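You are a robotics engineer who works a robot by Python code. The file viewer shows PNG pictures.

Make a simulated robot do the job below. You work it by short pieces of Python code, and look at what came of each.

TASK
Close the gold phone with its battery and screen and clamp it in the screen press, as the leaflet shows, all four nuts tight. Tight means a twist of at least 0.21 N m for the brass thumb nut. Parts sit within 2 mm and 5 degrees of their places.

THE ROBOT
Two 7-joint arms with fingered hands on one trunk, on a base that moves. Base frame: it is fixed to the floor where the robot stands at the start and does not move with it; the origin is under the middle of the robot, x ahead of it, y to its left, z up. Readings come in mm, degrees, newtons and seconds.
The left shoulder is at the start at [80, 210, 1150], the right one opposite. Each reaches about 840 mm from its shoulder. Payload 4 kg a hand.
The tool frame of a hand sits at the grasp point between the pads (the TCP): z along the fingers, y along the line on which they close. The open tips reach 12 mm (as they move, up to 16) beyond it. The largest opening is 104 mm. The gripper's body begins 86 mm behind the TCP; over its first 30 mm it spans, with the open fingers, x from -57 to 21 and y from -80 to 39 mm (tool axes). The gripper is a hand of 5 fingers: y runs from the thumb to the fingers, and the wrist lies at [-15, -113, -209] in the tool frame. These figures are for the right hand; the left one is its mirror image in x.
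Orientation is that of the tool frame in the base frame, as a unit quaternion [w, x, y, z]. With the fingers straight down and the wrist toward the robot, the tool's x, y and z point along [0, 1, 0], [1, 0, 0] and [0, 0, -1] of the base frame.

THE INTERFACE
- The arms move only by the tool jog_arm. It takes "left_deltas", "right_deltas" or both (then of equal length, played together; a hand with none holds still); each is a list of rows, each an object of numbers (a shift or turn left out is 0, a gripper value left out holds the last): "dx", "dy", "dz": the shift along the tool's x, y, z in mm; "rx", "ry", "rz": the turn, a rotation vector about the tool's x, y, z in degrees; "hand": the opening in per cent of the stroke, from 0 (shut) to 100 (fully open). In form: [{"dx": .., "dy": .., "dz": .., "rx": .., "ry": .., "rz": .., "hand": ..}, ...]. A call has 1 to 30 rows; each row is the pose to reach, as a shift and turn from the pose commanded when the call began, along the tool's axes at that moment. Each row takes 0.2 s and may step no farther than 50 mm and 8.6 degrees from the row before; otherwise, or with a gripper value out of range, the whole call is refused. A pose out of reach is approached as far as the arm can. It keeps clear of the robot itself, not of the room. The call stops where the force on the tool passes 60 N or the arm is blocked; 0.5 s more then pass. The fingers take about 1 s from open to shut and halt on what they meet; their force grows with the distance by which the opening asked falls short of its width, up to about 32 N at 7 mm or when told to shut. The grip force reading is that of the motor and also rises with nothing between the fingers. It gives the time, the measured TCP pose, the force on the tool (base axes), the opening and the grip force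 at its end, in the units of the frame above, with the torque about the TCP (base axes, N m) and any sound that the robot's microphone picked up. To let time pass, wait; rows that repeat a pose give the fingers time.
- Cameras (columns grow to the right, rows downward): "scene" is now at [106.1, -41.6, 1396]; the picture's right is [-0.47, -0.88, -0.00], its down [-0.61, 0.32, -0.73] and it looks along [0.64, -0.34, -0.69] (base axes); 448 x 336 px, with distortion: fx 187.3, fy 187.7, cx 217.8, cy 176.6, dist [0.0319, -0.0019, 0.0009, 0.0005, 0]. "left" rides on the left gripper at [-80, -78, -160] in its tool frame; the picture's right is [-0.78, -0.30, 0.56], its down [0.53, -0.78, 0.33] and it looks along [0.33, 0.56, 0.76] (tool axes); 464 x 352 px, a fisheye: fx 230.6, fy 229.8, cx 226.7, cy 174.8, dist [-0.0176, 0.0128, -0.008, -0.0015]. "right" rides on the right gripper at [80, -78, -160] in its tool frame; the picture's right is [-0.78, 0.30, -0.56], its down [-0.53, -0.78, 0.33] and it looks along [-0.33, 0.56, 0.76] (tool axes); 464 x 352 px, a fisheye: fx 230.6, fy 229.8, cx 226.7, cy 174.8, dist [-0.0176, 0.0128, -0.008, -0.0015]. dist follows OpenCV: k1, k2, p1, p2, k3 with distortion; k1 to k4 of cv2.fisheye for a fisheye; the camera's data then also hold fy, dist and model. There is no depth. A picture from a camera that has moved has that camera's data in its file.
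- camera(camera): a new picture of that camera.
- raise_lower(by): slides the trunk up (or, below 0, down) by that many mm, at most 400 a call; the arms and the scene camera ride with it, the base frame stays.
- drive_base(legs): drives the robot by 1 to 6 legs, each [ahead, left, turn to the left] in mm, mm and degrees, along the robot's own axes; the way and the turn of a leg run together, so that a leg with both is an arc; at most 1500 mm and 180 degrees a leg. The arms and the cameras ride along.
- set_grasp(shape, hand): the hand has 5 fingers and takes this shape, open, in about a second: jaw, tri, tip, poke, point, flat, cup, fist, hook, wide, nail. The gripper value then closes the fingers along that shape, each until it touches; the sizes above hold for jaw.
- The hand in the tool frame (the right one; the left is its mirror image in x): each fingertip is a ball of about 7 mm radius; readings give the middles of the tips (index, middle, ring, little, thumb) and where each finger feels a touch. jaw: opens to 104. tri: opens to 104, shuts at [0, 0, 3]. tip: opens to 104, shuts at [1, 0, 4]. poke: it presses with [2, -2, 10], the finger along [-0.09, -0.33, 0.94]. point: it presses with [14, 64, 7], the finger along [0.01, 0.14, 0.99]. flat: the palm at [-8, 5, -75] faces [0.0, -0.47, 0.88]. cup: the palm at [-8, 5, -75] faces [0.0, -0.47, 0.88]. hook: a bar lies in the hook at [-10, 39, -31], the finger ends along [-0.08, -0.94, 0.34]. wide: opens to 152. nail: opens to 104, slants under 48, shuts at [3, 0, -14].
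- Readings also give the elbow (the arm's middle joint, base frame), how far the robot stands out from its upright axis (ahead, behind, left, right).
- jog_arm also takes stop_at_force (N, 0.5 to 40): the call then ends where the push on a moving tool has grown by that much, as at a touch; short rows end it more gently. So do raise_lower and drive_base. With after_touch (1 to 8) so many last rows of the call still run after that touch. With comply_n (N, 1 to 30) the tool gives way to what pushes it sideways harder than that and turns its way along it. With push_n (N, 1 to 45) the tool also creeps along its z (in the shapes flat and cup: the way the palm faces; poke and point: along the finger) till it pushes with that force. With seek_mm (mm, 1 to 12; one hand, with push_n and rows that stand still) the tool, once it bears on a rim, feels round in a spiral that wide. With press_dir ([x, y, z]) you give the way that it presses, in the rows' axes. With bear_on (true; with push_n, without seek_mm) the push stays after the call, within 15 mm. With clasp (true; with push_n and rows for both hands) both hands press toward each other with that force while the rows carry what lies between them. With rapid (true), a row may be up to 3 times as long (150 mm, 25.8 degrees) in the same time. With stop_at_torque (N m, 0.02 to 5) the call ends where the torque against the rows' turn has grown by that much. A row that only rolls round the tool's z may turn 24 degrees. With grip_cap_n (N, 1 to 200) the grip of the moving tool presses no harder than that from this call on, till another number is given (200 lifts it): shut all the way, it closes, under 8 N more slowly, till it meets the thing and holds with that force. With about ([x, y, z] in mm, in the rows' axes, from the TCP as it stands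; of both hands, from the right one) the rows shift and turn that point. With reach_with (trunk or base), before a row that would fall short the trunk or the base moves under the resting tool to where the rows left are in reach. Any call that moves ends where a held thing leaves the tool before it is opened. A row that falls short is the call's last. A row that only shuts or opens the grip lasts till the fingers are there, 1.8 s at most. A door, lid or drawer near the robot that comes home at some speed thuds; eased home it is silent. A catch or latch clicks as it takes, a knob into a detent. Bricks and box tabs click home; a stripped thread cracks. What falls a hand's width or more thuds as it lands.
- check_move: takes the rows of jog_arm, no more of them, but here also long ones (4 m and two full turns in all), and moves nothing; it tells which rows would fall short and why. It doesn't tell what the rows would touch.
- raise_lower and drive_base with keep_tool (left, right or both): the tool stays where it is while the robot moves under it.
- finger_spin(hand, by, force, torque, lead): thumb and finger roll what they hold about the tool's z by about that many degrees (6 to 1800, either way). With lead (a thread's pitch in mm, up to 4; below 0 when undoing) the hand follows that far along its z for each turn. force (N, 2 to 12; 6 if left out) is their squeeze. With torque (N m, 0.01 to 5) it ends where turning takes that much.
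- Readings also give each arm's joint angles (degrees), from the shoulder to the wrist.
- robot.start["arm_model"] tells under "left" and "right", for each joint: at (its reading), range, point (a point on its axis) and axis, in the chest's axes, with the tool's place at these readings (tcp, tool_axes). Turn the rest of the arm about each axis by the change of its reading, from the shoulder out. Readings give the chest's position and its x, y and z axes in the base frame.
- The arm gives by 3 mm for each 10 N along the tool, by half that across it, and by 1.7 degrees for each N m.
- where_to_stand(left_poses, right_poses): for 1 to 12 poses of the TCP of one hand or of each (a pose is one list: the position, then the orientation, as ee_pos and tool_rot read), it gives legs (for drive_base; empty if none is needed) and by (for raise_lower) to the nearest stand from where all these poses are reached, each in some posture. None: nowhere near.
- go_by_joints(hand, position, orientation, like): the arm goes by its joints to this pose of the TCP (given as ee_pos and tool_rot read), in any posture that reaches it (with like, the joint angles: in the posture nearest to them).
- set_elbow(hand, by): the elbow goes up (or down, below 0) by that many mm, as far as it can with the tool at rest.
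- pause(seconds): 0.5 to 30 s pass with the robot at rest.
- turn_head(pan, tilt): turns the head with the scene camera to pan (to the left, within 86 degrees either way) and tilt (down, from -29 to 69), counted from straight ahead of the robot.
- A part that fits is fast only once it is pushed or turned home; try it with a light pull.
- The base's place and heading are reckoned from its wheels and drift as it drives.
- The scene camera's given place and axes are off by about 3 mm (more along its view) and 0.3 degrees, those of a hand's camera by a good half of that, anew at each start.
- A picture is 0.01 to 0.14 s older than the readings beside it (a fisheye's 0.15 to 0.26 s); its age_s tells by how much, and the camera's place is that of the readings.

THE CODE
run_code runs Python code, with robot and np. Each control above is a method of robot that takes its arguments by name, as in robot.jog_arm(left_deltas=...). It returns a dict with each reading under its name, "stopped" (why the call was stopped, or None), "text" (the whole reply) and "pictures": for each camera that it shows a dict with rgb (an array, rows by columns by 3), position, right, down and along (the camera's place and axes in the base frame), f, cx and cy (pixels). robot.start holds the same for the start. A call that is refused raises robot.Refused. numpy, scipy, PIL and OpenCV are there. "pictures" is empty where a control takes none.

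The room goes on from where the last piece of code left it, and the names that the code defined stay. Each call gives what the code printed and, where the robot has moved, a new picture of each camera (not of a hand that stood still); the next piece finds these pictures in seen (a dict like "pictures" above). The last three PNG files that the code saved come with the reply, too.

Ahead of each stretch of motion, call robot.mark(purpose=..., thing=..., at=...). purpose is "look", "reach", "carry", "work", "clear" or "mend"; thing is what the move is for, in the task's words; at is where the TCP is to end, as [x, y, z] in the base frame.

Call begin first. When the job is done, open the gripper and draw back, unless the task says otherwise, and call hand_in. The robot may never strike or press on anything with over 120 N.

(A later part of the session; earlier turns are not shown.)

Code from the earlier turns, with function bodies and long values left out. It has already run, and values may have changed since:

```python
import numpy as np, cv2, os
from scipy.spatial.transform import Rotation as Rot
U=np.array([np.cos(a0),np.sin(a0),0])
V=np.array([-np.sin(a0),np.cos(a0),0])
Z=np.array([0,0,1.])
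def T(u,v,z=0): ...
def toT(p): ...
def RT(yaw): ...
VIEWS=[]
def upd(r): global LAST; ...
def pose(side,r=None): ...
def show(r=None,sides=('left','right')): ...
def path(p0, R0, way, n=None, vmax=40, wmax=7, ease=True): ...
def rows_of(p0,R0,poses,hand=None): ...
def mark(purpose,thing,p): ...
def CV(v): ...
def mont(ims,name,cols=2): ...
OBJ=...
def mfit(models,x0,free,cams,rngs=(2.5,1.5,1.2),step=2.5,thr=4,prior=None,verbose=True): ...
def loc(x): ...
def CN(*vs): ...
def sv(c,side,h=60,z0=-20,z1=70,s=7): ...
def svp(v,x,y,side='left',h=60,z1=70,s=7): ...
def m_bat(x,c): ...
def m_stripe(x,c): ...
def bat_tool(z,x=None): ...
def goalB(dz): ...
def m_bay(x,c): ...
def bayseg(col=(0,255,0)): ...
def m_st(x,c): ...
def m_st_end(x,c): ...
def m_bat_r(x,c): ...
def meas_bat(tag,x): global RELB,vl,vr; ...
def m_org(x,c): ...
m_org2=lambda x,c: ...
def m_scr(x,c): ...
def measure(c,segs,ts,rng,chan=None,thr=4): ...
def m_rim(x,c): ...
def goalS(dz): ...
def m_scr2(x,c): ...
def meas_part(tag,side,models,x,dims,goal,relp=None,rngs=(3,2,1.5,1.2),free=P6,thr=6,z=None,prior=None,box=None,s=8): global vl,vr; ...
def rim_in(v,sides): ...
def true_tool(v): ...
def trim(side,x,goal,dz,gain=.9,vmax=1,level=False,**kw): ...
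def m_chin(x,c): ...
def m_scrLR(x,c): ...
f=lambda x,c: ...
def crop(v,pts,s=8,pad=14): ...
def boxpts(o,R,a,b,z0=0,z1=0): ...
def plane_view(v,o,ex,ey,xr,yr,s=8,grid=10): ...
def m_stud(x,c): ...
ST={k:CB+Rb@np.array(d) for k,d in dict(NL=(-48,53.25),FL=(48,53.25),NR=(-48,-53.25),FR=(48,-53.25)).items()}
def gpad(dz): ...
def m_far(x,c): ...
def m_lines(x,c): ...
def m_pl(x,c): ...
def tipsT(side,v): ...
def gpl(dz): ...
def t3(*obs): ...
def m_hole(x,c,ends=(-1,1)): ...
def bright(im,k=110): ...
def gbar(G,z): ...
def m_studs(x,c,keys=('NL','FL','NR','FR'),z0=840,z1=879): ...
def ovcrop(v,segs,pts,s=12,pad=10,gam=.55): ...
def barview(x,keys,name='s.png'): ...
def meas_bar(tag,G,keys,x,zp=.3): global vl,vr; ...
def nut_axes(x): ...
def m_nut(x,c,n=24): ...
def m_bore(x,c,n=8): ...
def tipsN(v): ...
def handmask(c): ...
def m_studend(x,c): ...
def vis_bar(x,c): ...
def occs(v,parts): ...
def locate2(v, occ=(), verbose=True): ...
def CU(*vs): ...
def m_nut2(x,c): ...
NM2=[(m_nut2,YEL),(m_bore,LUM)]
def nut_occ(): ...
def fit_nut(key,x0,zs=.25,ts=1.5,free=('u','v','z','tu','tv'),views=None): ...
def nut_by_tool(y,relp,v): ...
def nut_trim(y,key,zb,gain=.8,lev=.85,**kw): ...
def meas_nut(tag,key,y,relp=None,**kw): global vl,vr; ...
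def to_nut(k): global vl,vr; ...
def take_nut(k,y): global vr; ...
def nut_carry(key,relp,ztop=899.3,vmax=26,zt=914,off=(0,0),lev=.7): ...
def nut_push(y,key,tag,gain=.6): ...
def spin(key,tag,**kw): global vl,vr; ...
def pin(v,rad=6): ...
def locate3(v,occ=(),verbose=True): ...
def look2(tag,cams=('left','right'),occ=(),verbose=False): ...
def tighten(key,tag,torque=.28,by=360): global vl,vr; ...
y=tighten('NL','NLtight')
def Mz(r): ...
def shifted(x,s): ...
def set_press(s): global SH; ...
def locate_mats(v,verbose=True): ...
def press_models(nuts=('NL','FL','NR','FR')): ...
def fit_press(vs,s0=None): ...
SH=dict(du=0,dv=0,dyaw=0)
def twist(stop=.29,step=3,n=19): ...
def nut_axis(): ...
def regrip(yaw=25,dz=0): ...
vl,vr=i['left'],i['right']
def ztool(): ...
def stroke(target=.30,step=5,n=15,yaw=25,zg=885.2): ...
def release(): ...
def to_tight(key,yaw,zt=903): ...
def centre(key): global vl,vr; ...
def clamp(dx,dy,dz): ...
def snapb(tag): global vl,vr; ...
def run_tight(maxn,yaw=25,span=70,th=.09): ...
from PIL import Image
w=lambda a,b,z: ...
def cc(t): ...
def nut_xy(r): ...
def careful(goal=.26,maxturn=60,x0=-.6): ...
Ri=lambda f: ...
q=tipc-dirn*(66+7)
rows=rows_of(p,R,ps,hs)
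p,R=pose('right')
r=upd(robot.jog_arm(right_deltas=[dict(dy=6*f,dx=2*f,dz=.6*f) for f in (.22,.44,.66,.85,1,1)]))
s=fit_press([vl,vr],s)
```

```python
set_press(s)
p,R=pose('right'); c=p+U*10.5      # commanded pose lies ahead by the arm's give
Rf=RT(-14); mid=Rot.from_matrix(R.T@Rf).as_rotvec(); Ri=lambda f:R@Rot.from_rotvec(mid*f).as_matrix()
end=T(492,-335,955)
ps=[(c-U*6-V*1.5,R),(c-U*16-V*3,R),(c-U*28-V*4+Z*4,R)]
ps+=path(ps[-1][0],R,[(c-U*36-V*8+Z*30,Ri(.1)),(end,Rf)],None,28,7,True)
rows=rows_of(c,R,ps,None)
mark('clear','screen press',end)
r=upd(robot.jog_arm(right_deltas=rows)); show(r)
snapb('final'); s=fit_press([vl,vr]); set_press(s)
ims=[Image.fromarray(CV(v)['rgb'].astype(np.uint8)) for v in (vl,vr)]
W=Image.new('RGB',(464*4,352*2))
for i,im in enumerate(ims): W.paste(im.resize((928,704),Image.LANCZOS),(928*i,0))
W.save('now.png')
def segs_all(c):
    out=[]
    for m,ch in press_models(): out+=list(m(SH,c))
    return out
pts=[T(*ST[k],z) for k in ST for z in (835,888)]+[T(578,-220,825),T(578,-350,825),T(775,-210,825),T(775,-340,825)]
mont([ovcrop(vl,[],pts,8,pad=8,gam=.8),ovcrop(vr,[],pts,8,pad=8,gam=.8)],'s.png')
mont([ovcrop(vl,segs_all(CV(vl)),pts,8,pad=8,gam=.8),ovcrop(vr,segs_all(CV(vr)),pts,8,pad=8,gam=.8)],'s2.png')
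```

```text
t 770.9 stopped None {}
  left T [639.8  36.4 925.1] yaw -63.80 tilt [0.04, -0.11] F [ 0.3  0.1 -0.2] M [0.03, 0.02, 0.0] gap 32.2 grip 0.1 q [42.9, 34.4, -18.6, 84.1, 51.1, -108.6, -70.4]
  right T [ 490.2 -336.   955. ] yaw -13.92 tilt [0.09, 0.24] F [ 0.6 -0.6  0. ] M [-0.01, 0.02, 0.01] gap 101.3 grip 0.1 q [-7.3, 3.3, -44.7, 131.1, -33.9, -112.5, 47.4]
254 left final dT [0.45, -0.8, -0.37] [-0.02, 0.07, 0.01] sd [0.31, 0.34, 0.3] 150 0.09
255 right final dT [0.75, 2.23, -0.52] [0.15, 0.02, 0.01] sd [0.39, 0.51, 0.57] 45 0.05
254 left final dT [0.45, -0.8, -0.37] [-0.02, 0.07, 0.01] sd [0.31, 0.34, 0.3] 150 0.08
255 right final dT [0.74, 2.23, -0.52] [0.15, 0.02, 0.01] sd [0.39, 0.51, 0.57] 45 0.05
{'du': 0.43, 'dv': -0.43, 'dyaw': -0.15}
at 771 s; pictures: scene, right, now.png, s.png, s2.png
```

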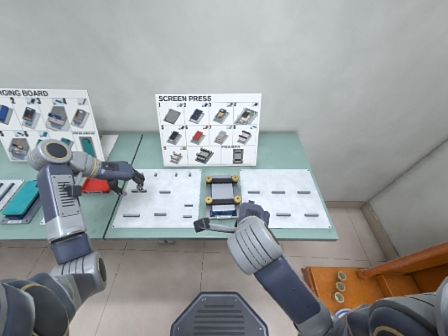

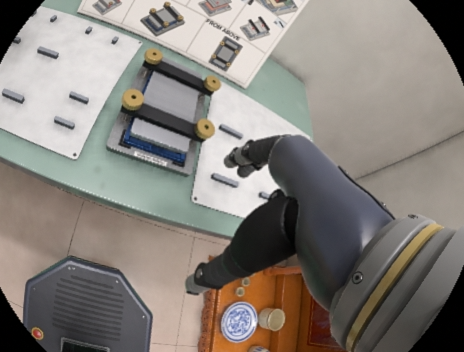

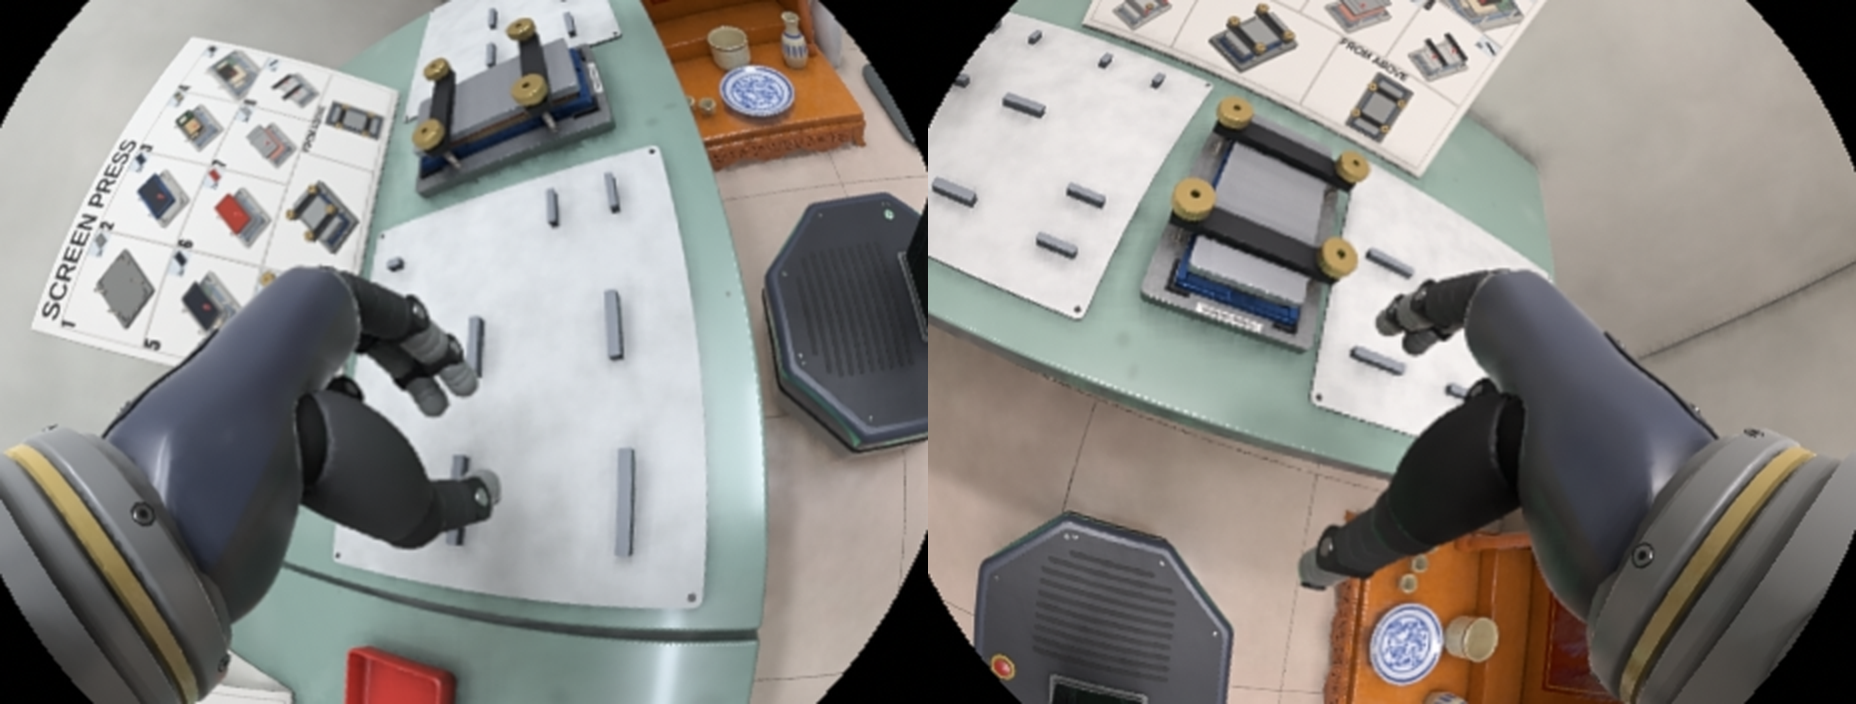

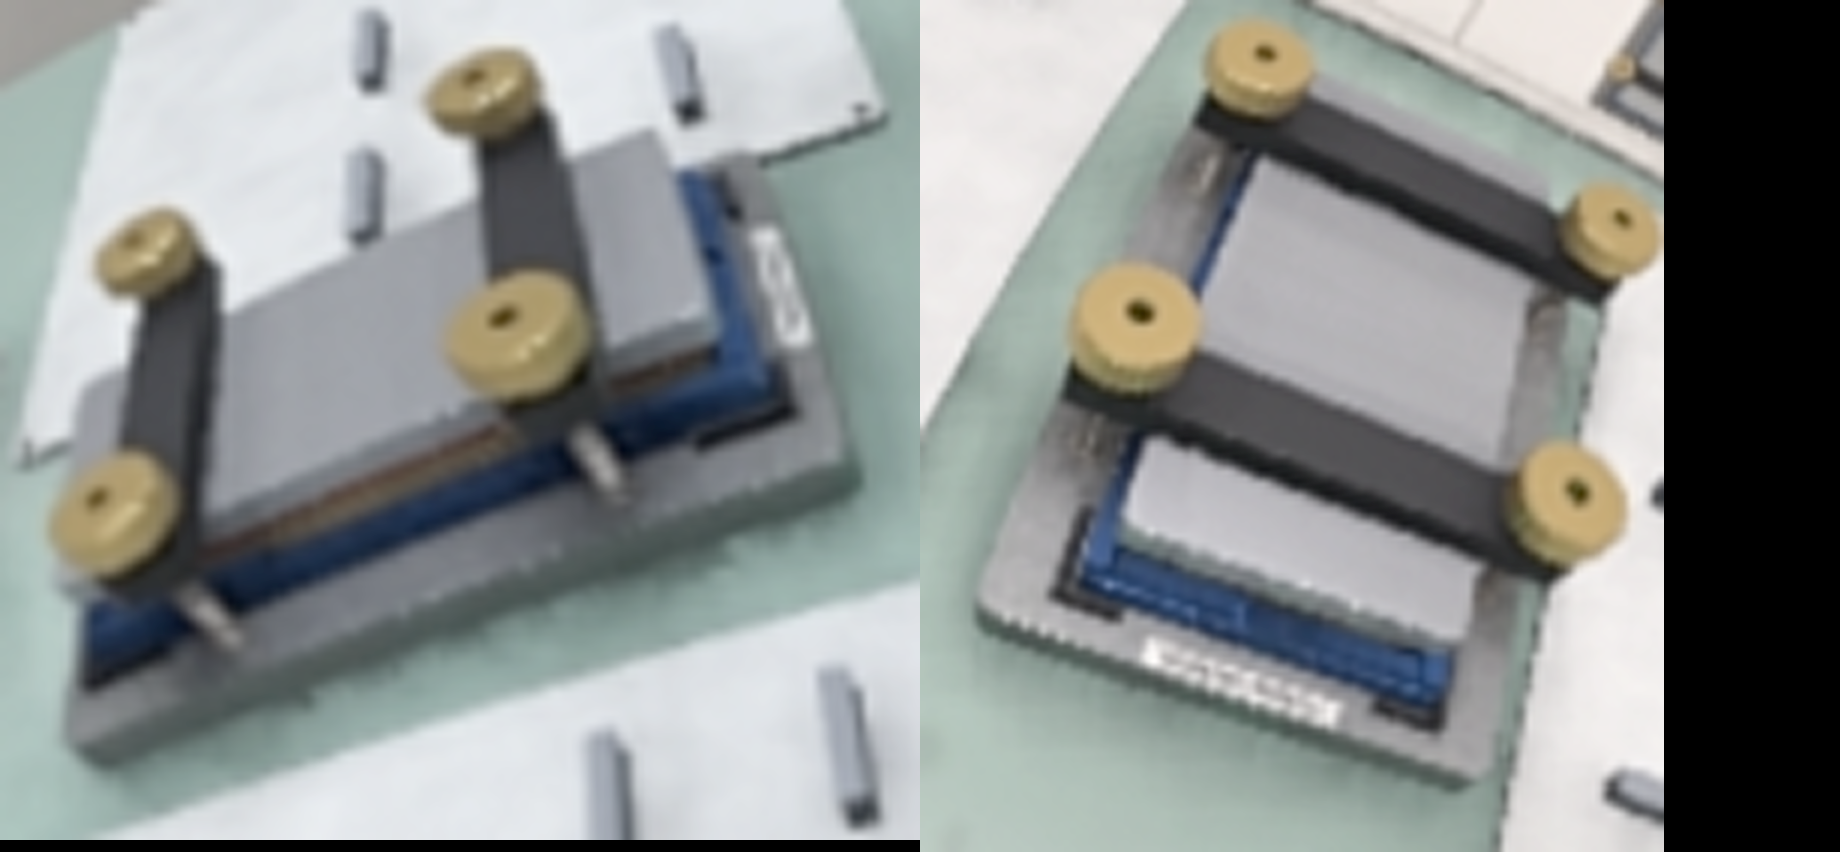

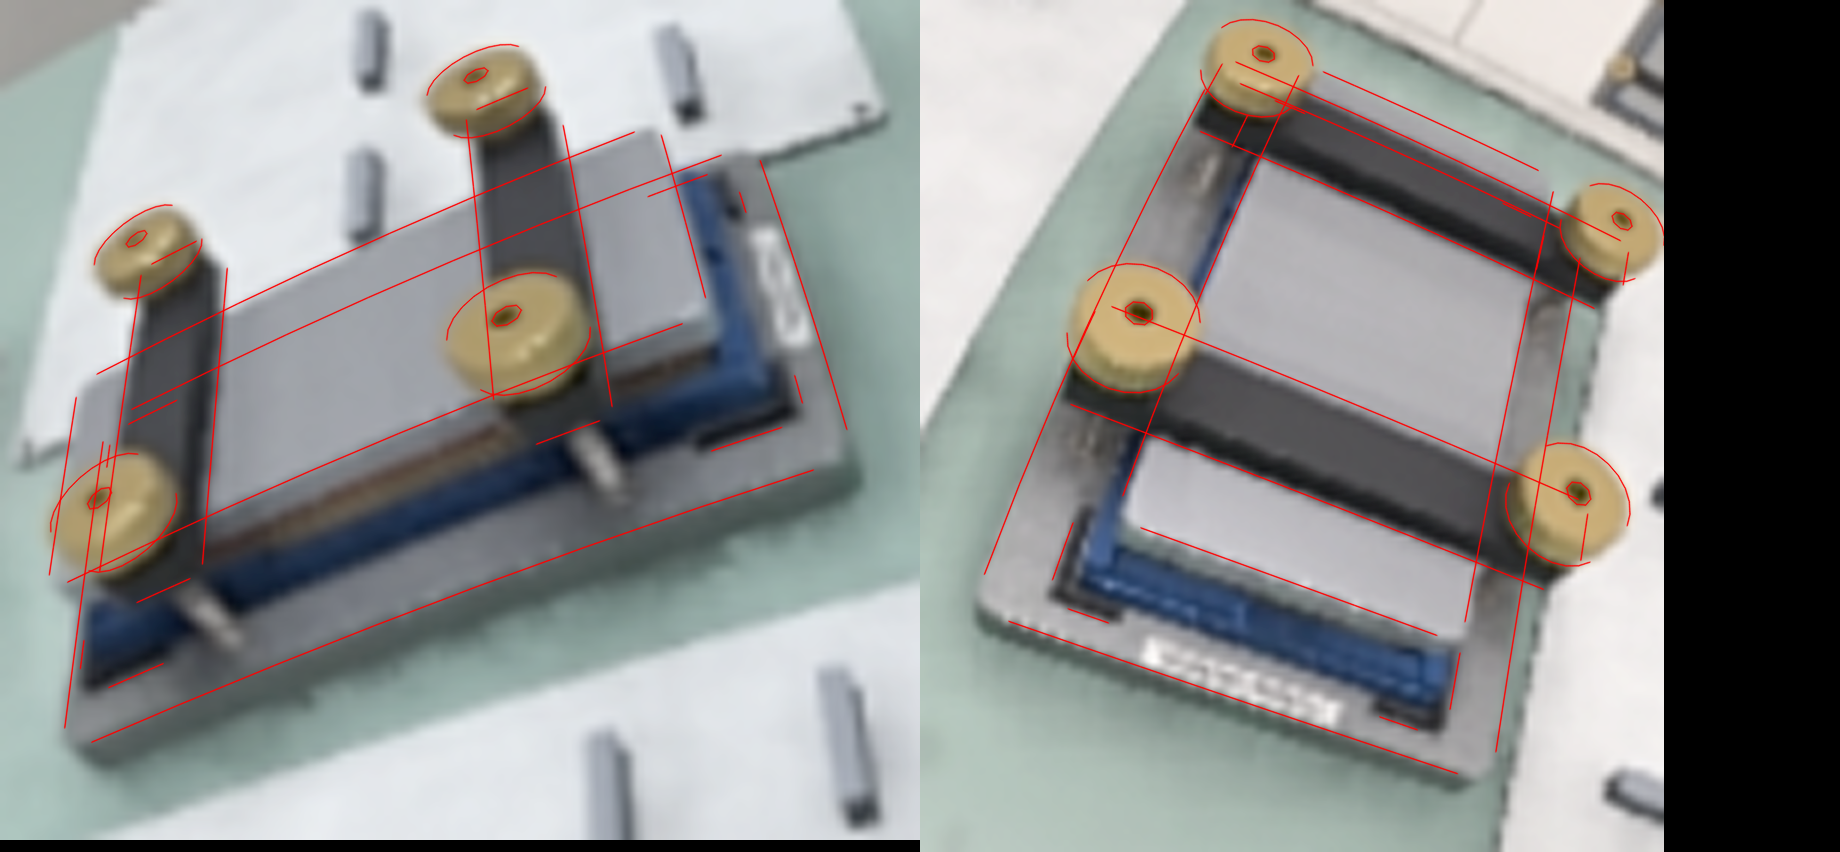

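```python
cams=[]
for v in (vl,vr):
    c=dict(CV(v)); c['extra']=VIEWS[v]['xh']; cams.append(c)
res={}
for k in ('base','Lout','plate','barF','barN'):
    x=mfit([(OBJ[k]['m'],OBJ[k]['ch'])],dict(OBJ[k]['x']),['u','v','yaw'],cams,rngs=(2,1.5,1.2),step=2,thr=6,verbose=False)
    res[k]=x; print(k,{a:round(float(x[a]),2) for a in ('u','v','z','yaw')})
b=res['Lout']; Rz=Rot.from_euler('z',-b['yaw'],degrees=True).as_matrix()[:2,:2]
for k in ('plate','barF','barN'):
    print(k,'in base',np.round(Rz@np.array([res[k]['u']-b['u'],res[k]['v']-b['v']]),1),round(res[k]['yaw']-b['yaw'],1))
for k in ST:
    x=mfit(NM2,dict(y,u=ST[k][0],v=ST[k][1],z=888.0,tu=0,tv=0),['u','v','z'],cams,rngs=(2,1.5,1.2),step=1.2,thr=5,verbose=False)
    print(k,'in base',np.round(Rz@np.array([x['u']-b['u'],x['v']-b['v']]),1),'top',round(x['z'],1))
```

```text
base {'u': 677.22, 'v': -279.99, 'z': 834.35, 'yaw': 2.08}
Lout {'u': 677.34, 'v': -280.35, 'z': 835.04, 'yaw': 1.91}
plate {'u': 676.96, 'v': -279.6, 'z': 863.31, 'yaw': 2.87}
barF {'u': 723.82, 'v': -277.78, 'z': 874.39, 'yaw': 91.84}
barN {'u': 628.44, 'v': -280.42, 'z': 874.73, 'yaw': 92.5}
plate in base [-0.4  0.8] 1.0
barF in base [46.5  1. ] 89.9
barN in base [-48.9   1.6] 90.6
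NL in base [-48.4  53.4] top 887.7
FL in base [47.9 53.7] top 887.6
NR in base [-47.3 -53. ] top 887.1
FR in base [ 49.5 -52.8] top 887.0
at 771 s; pictures: none, as the robot has not moved
```

Request:
hand_in()

```text
Handed in.
```

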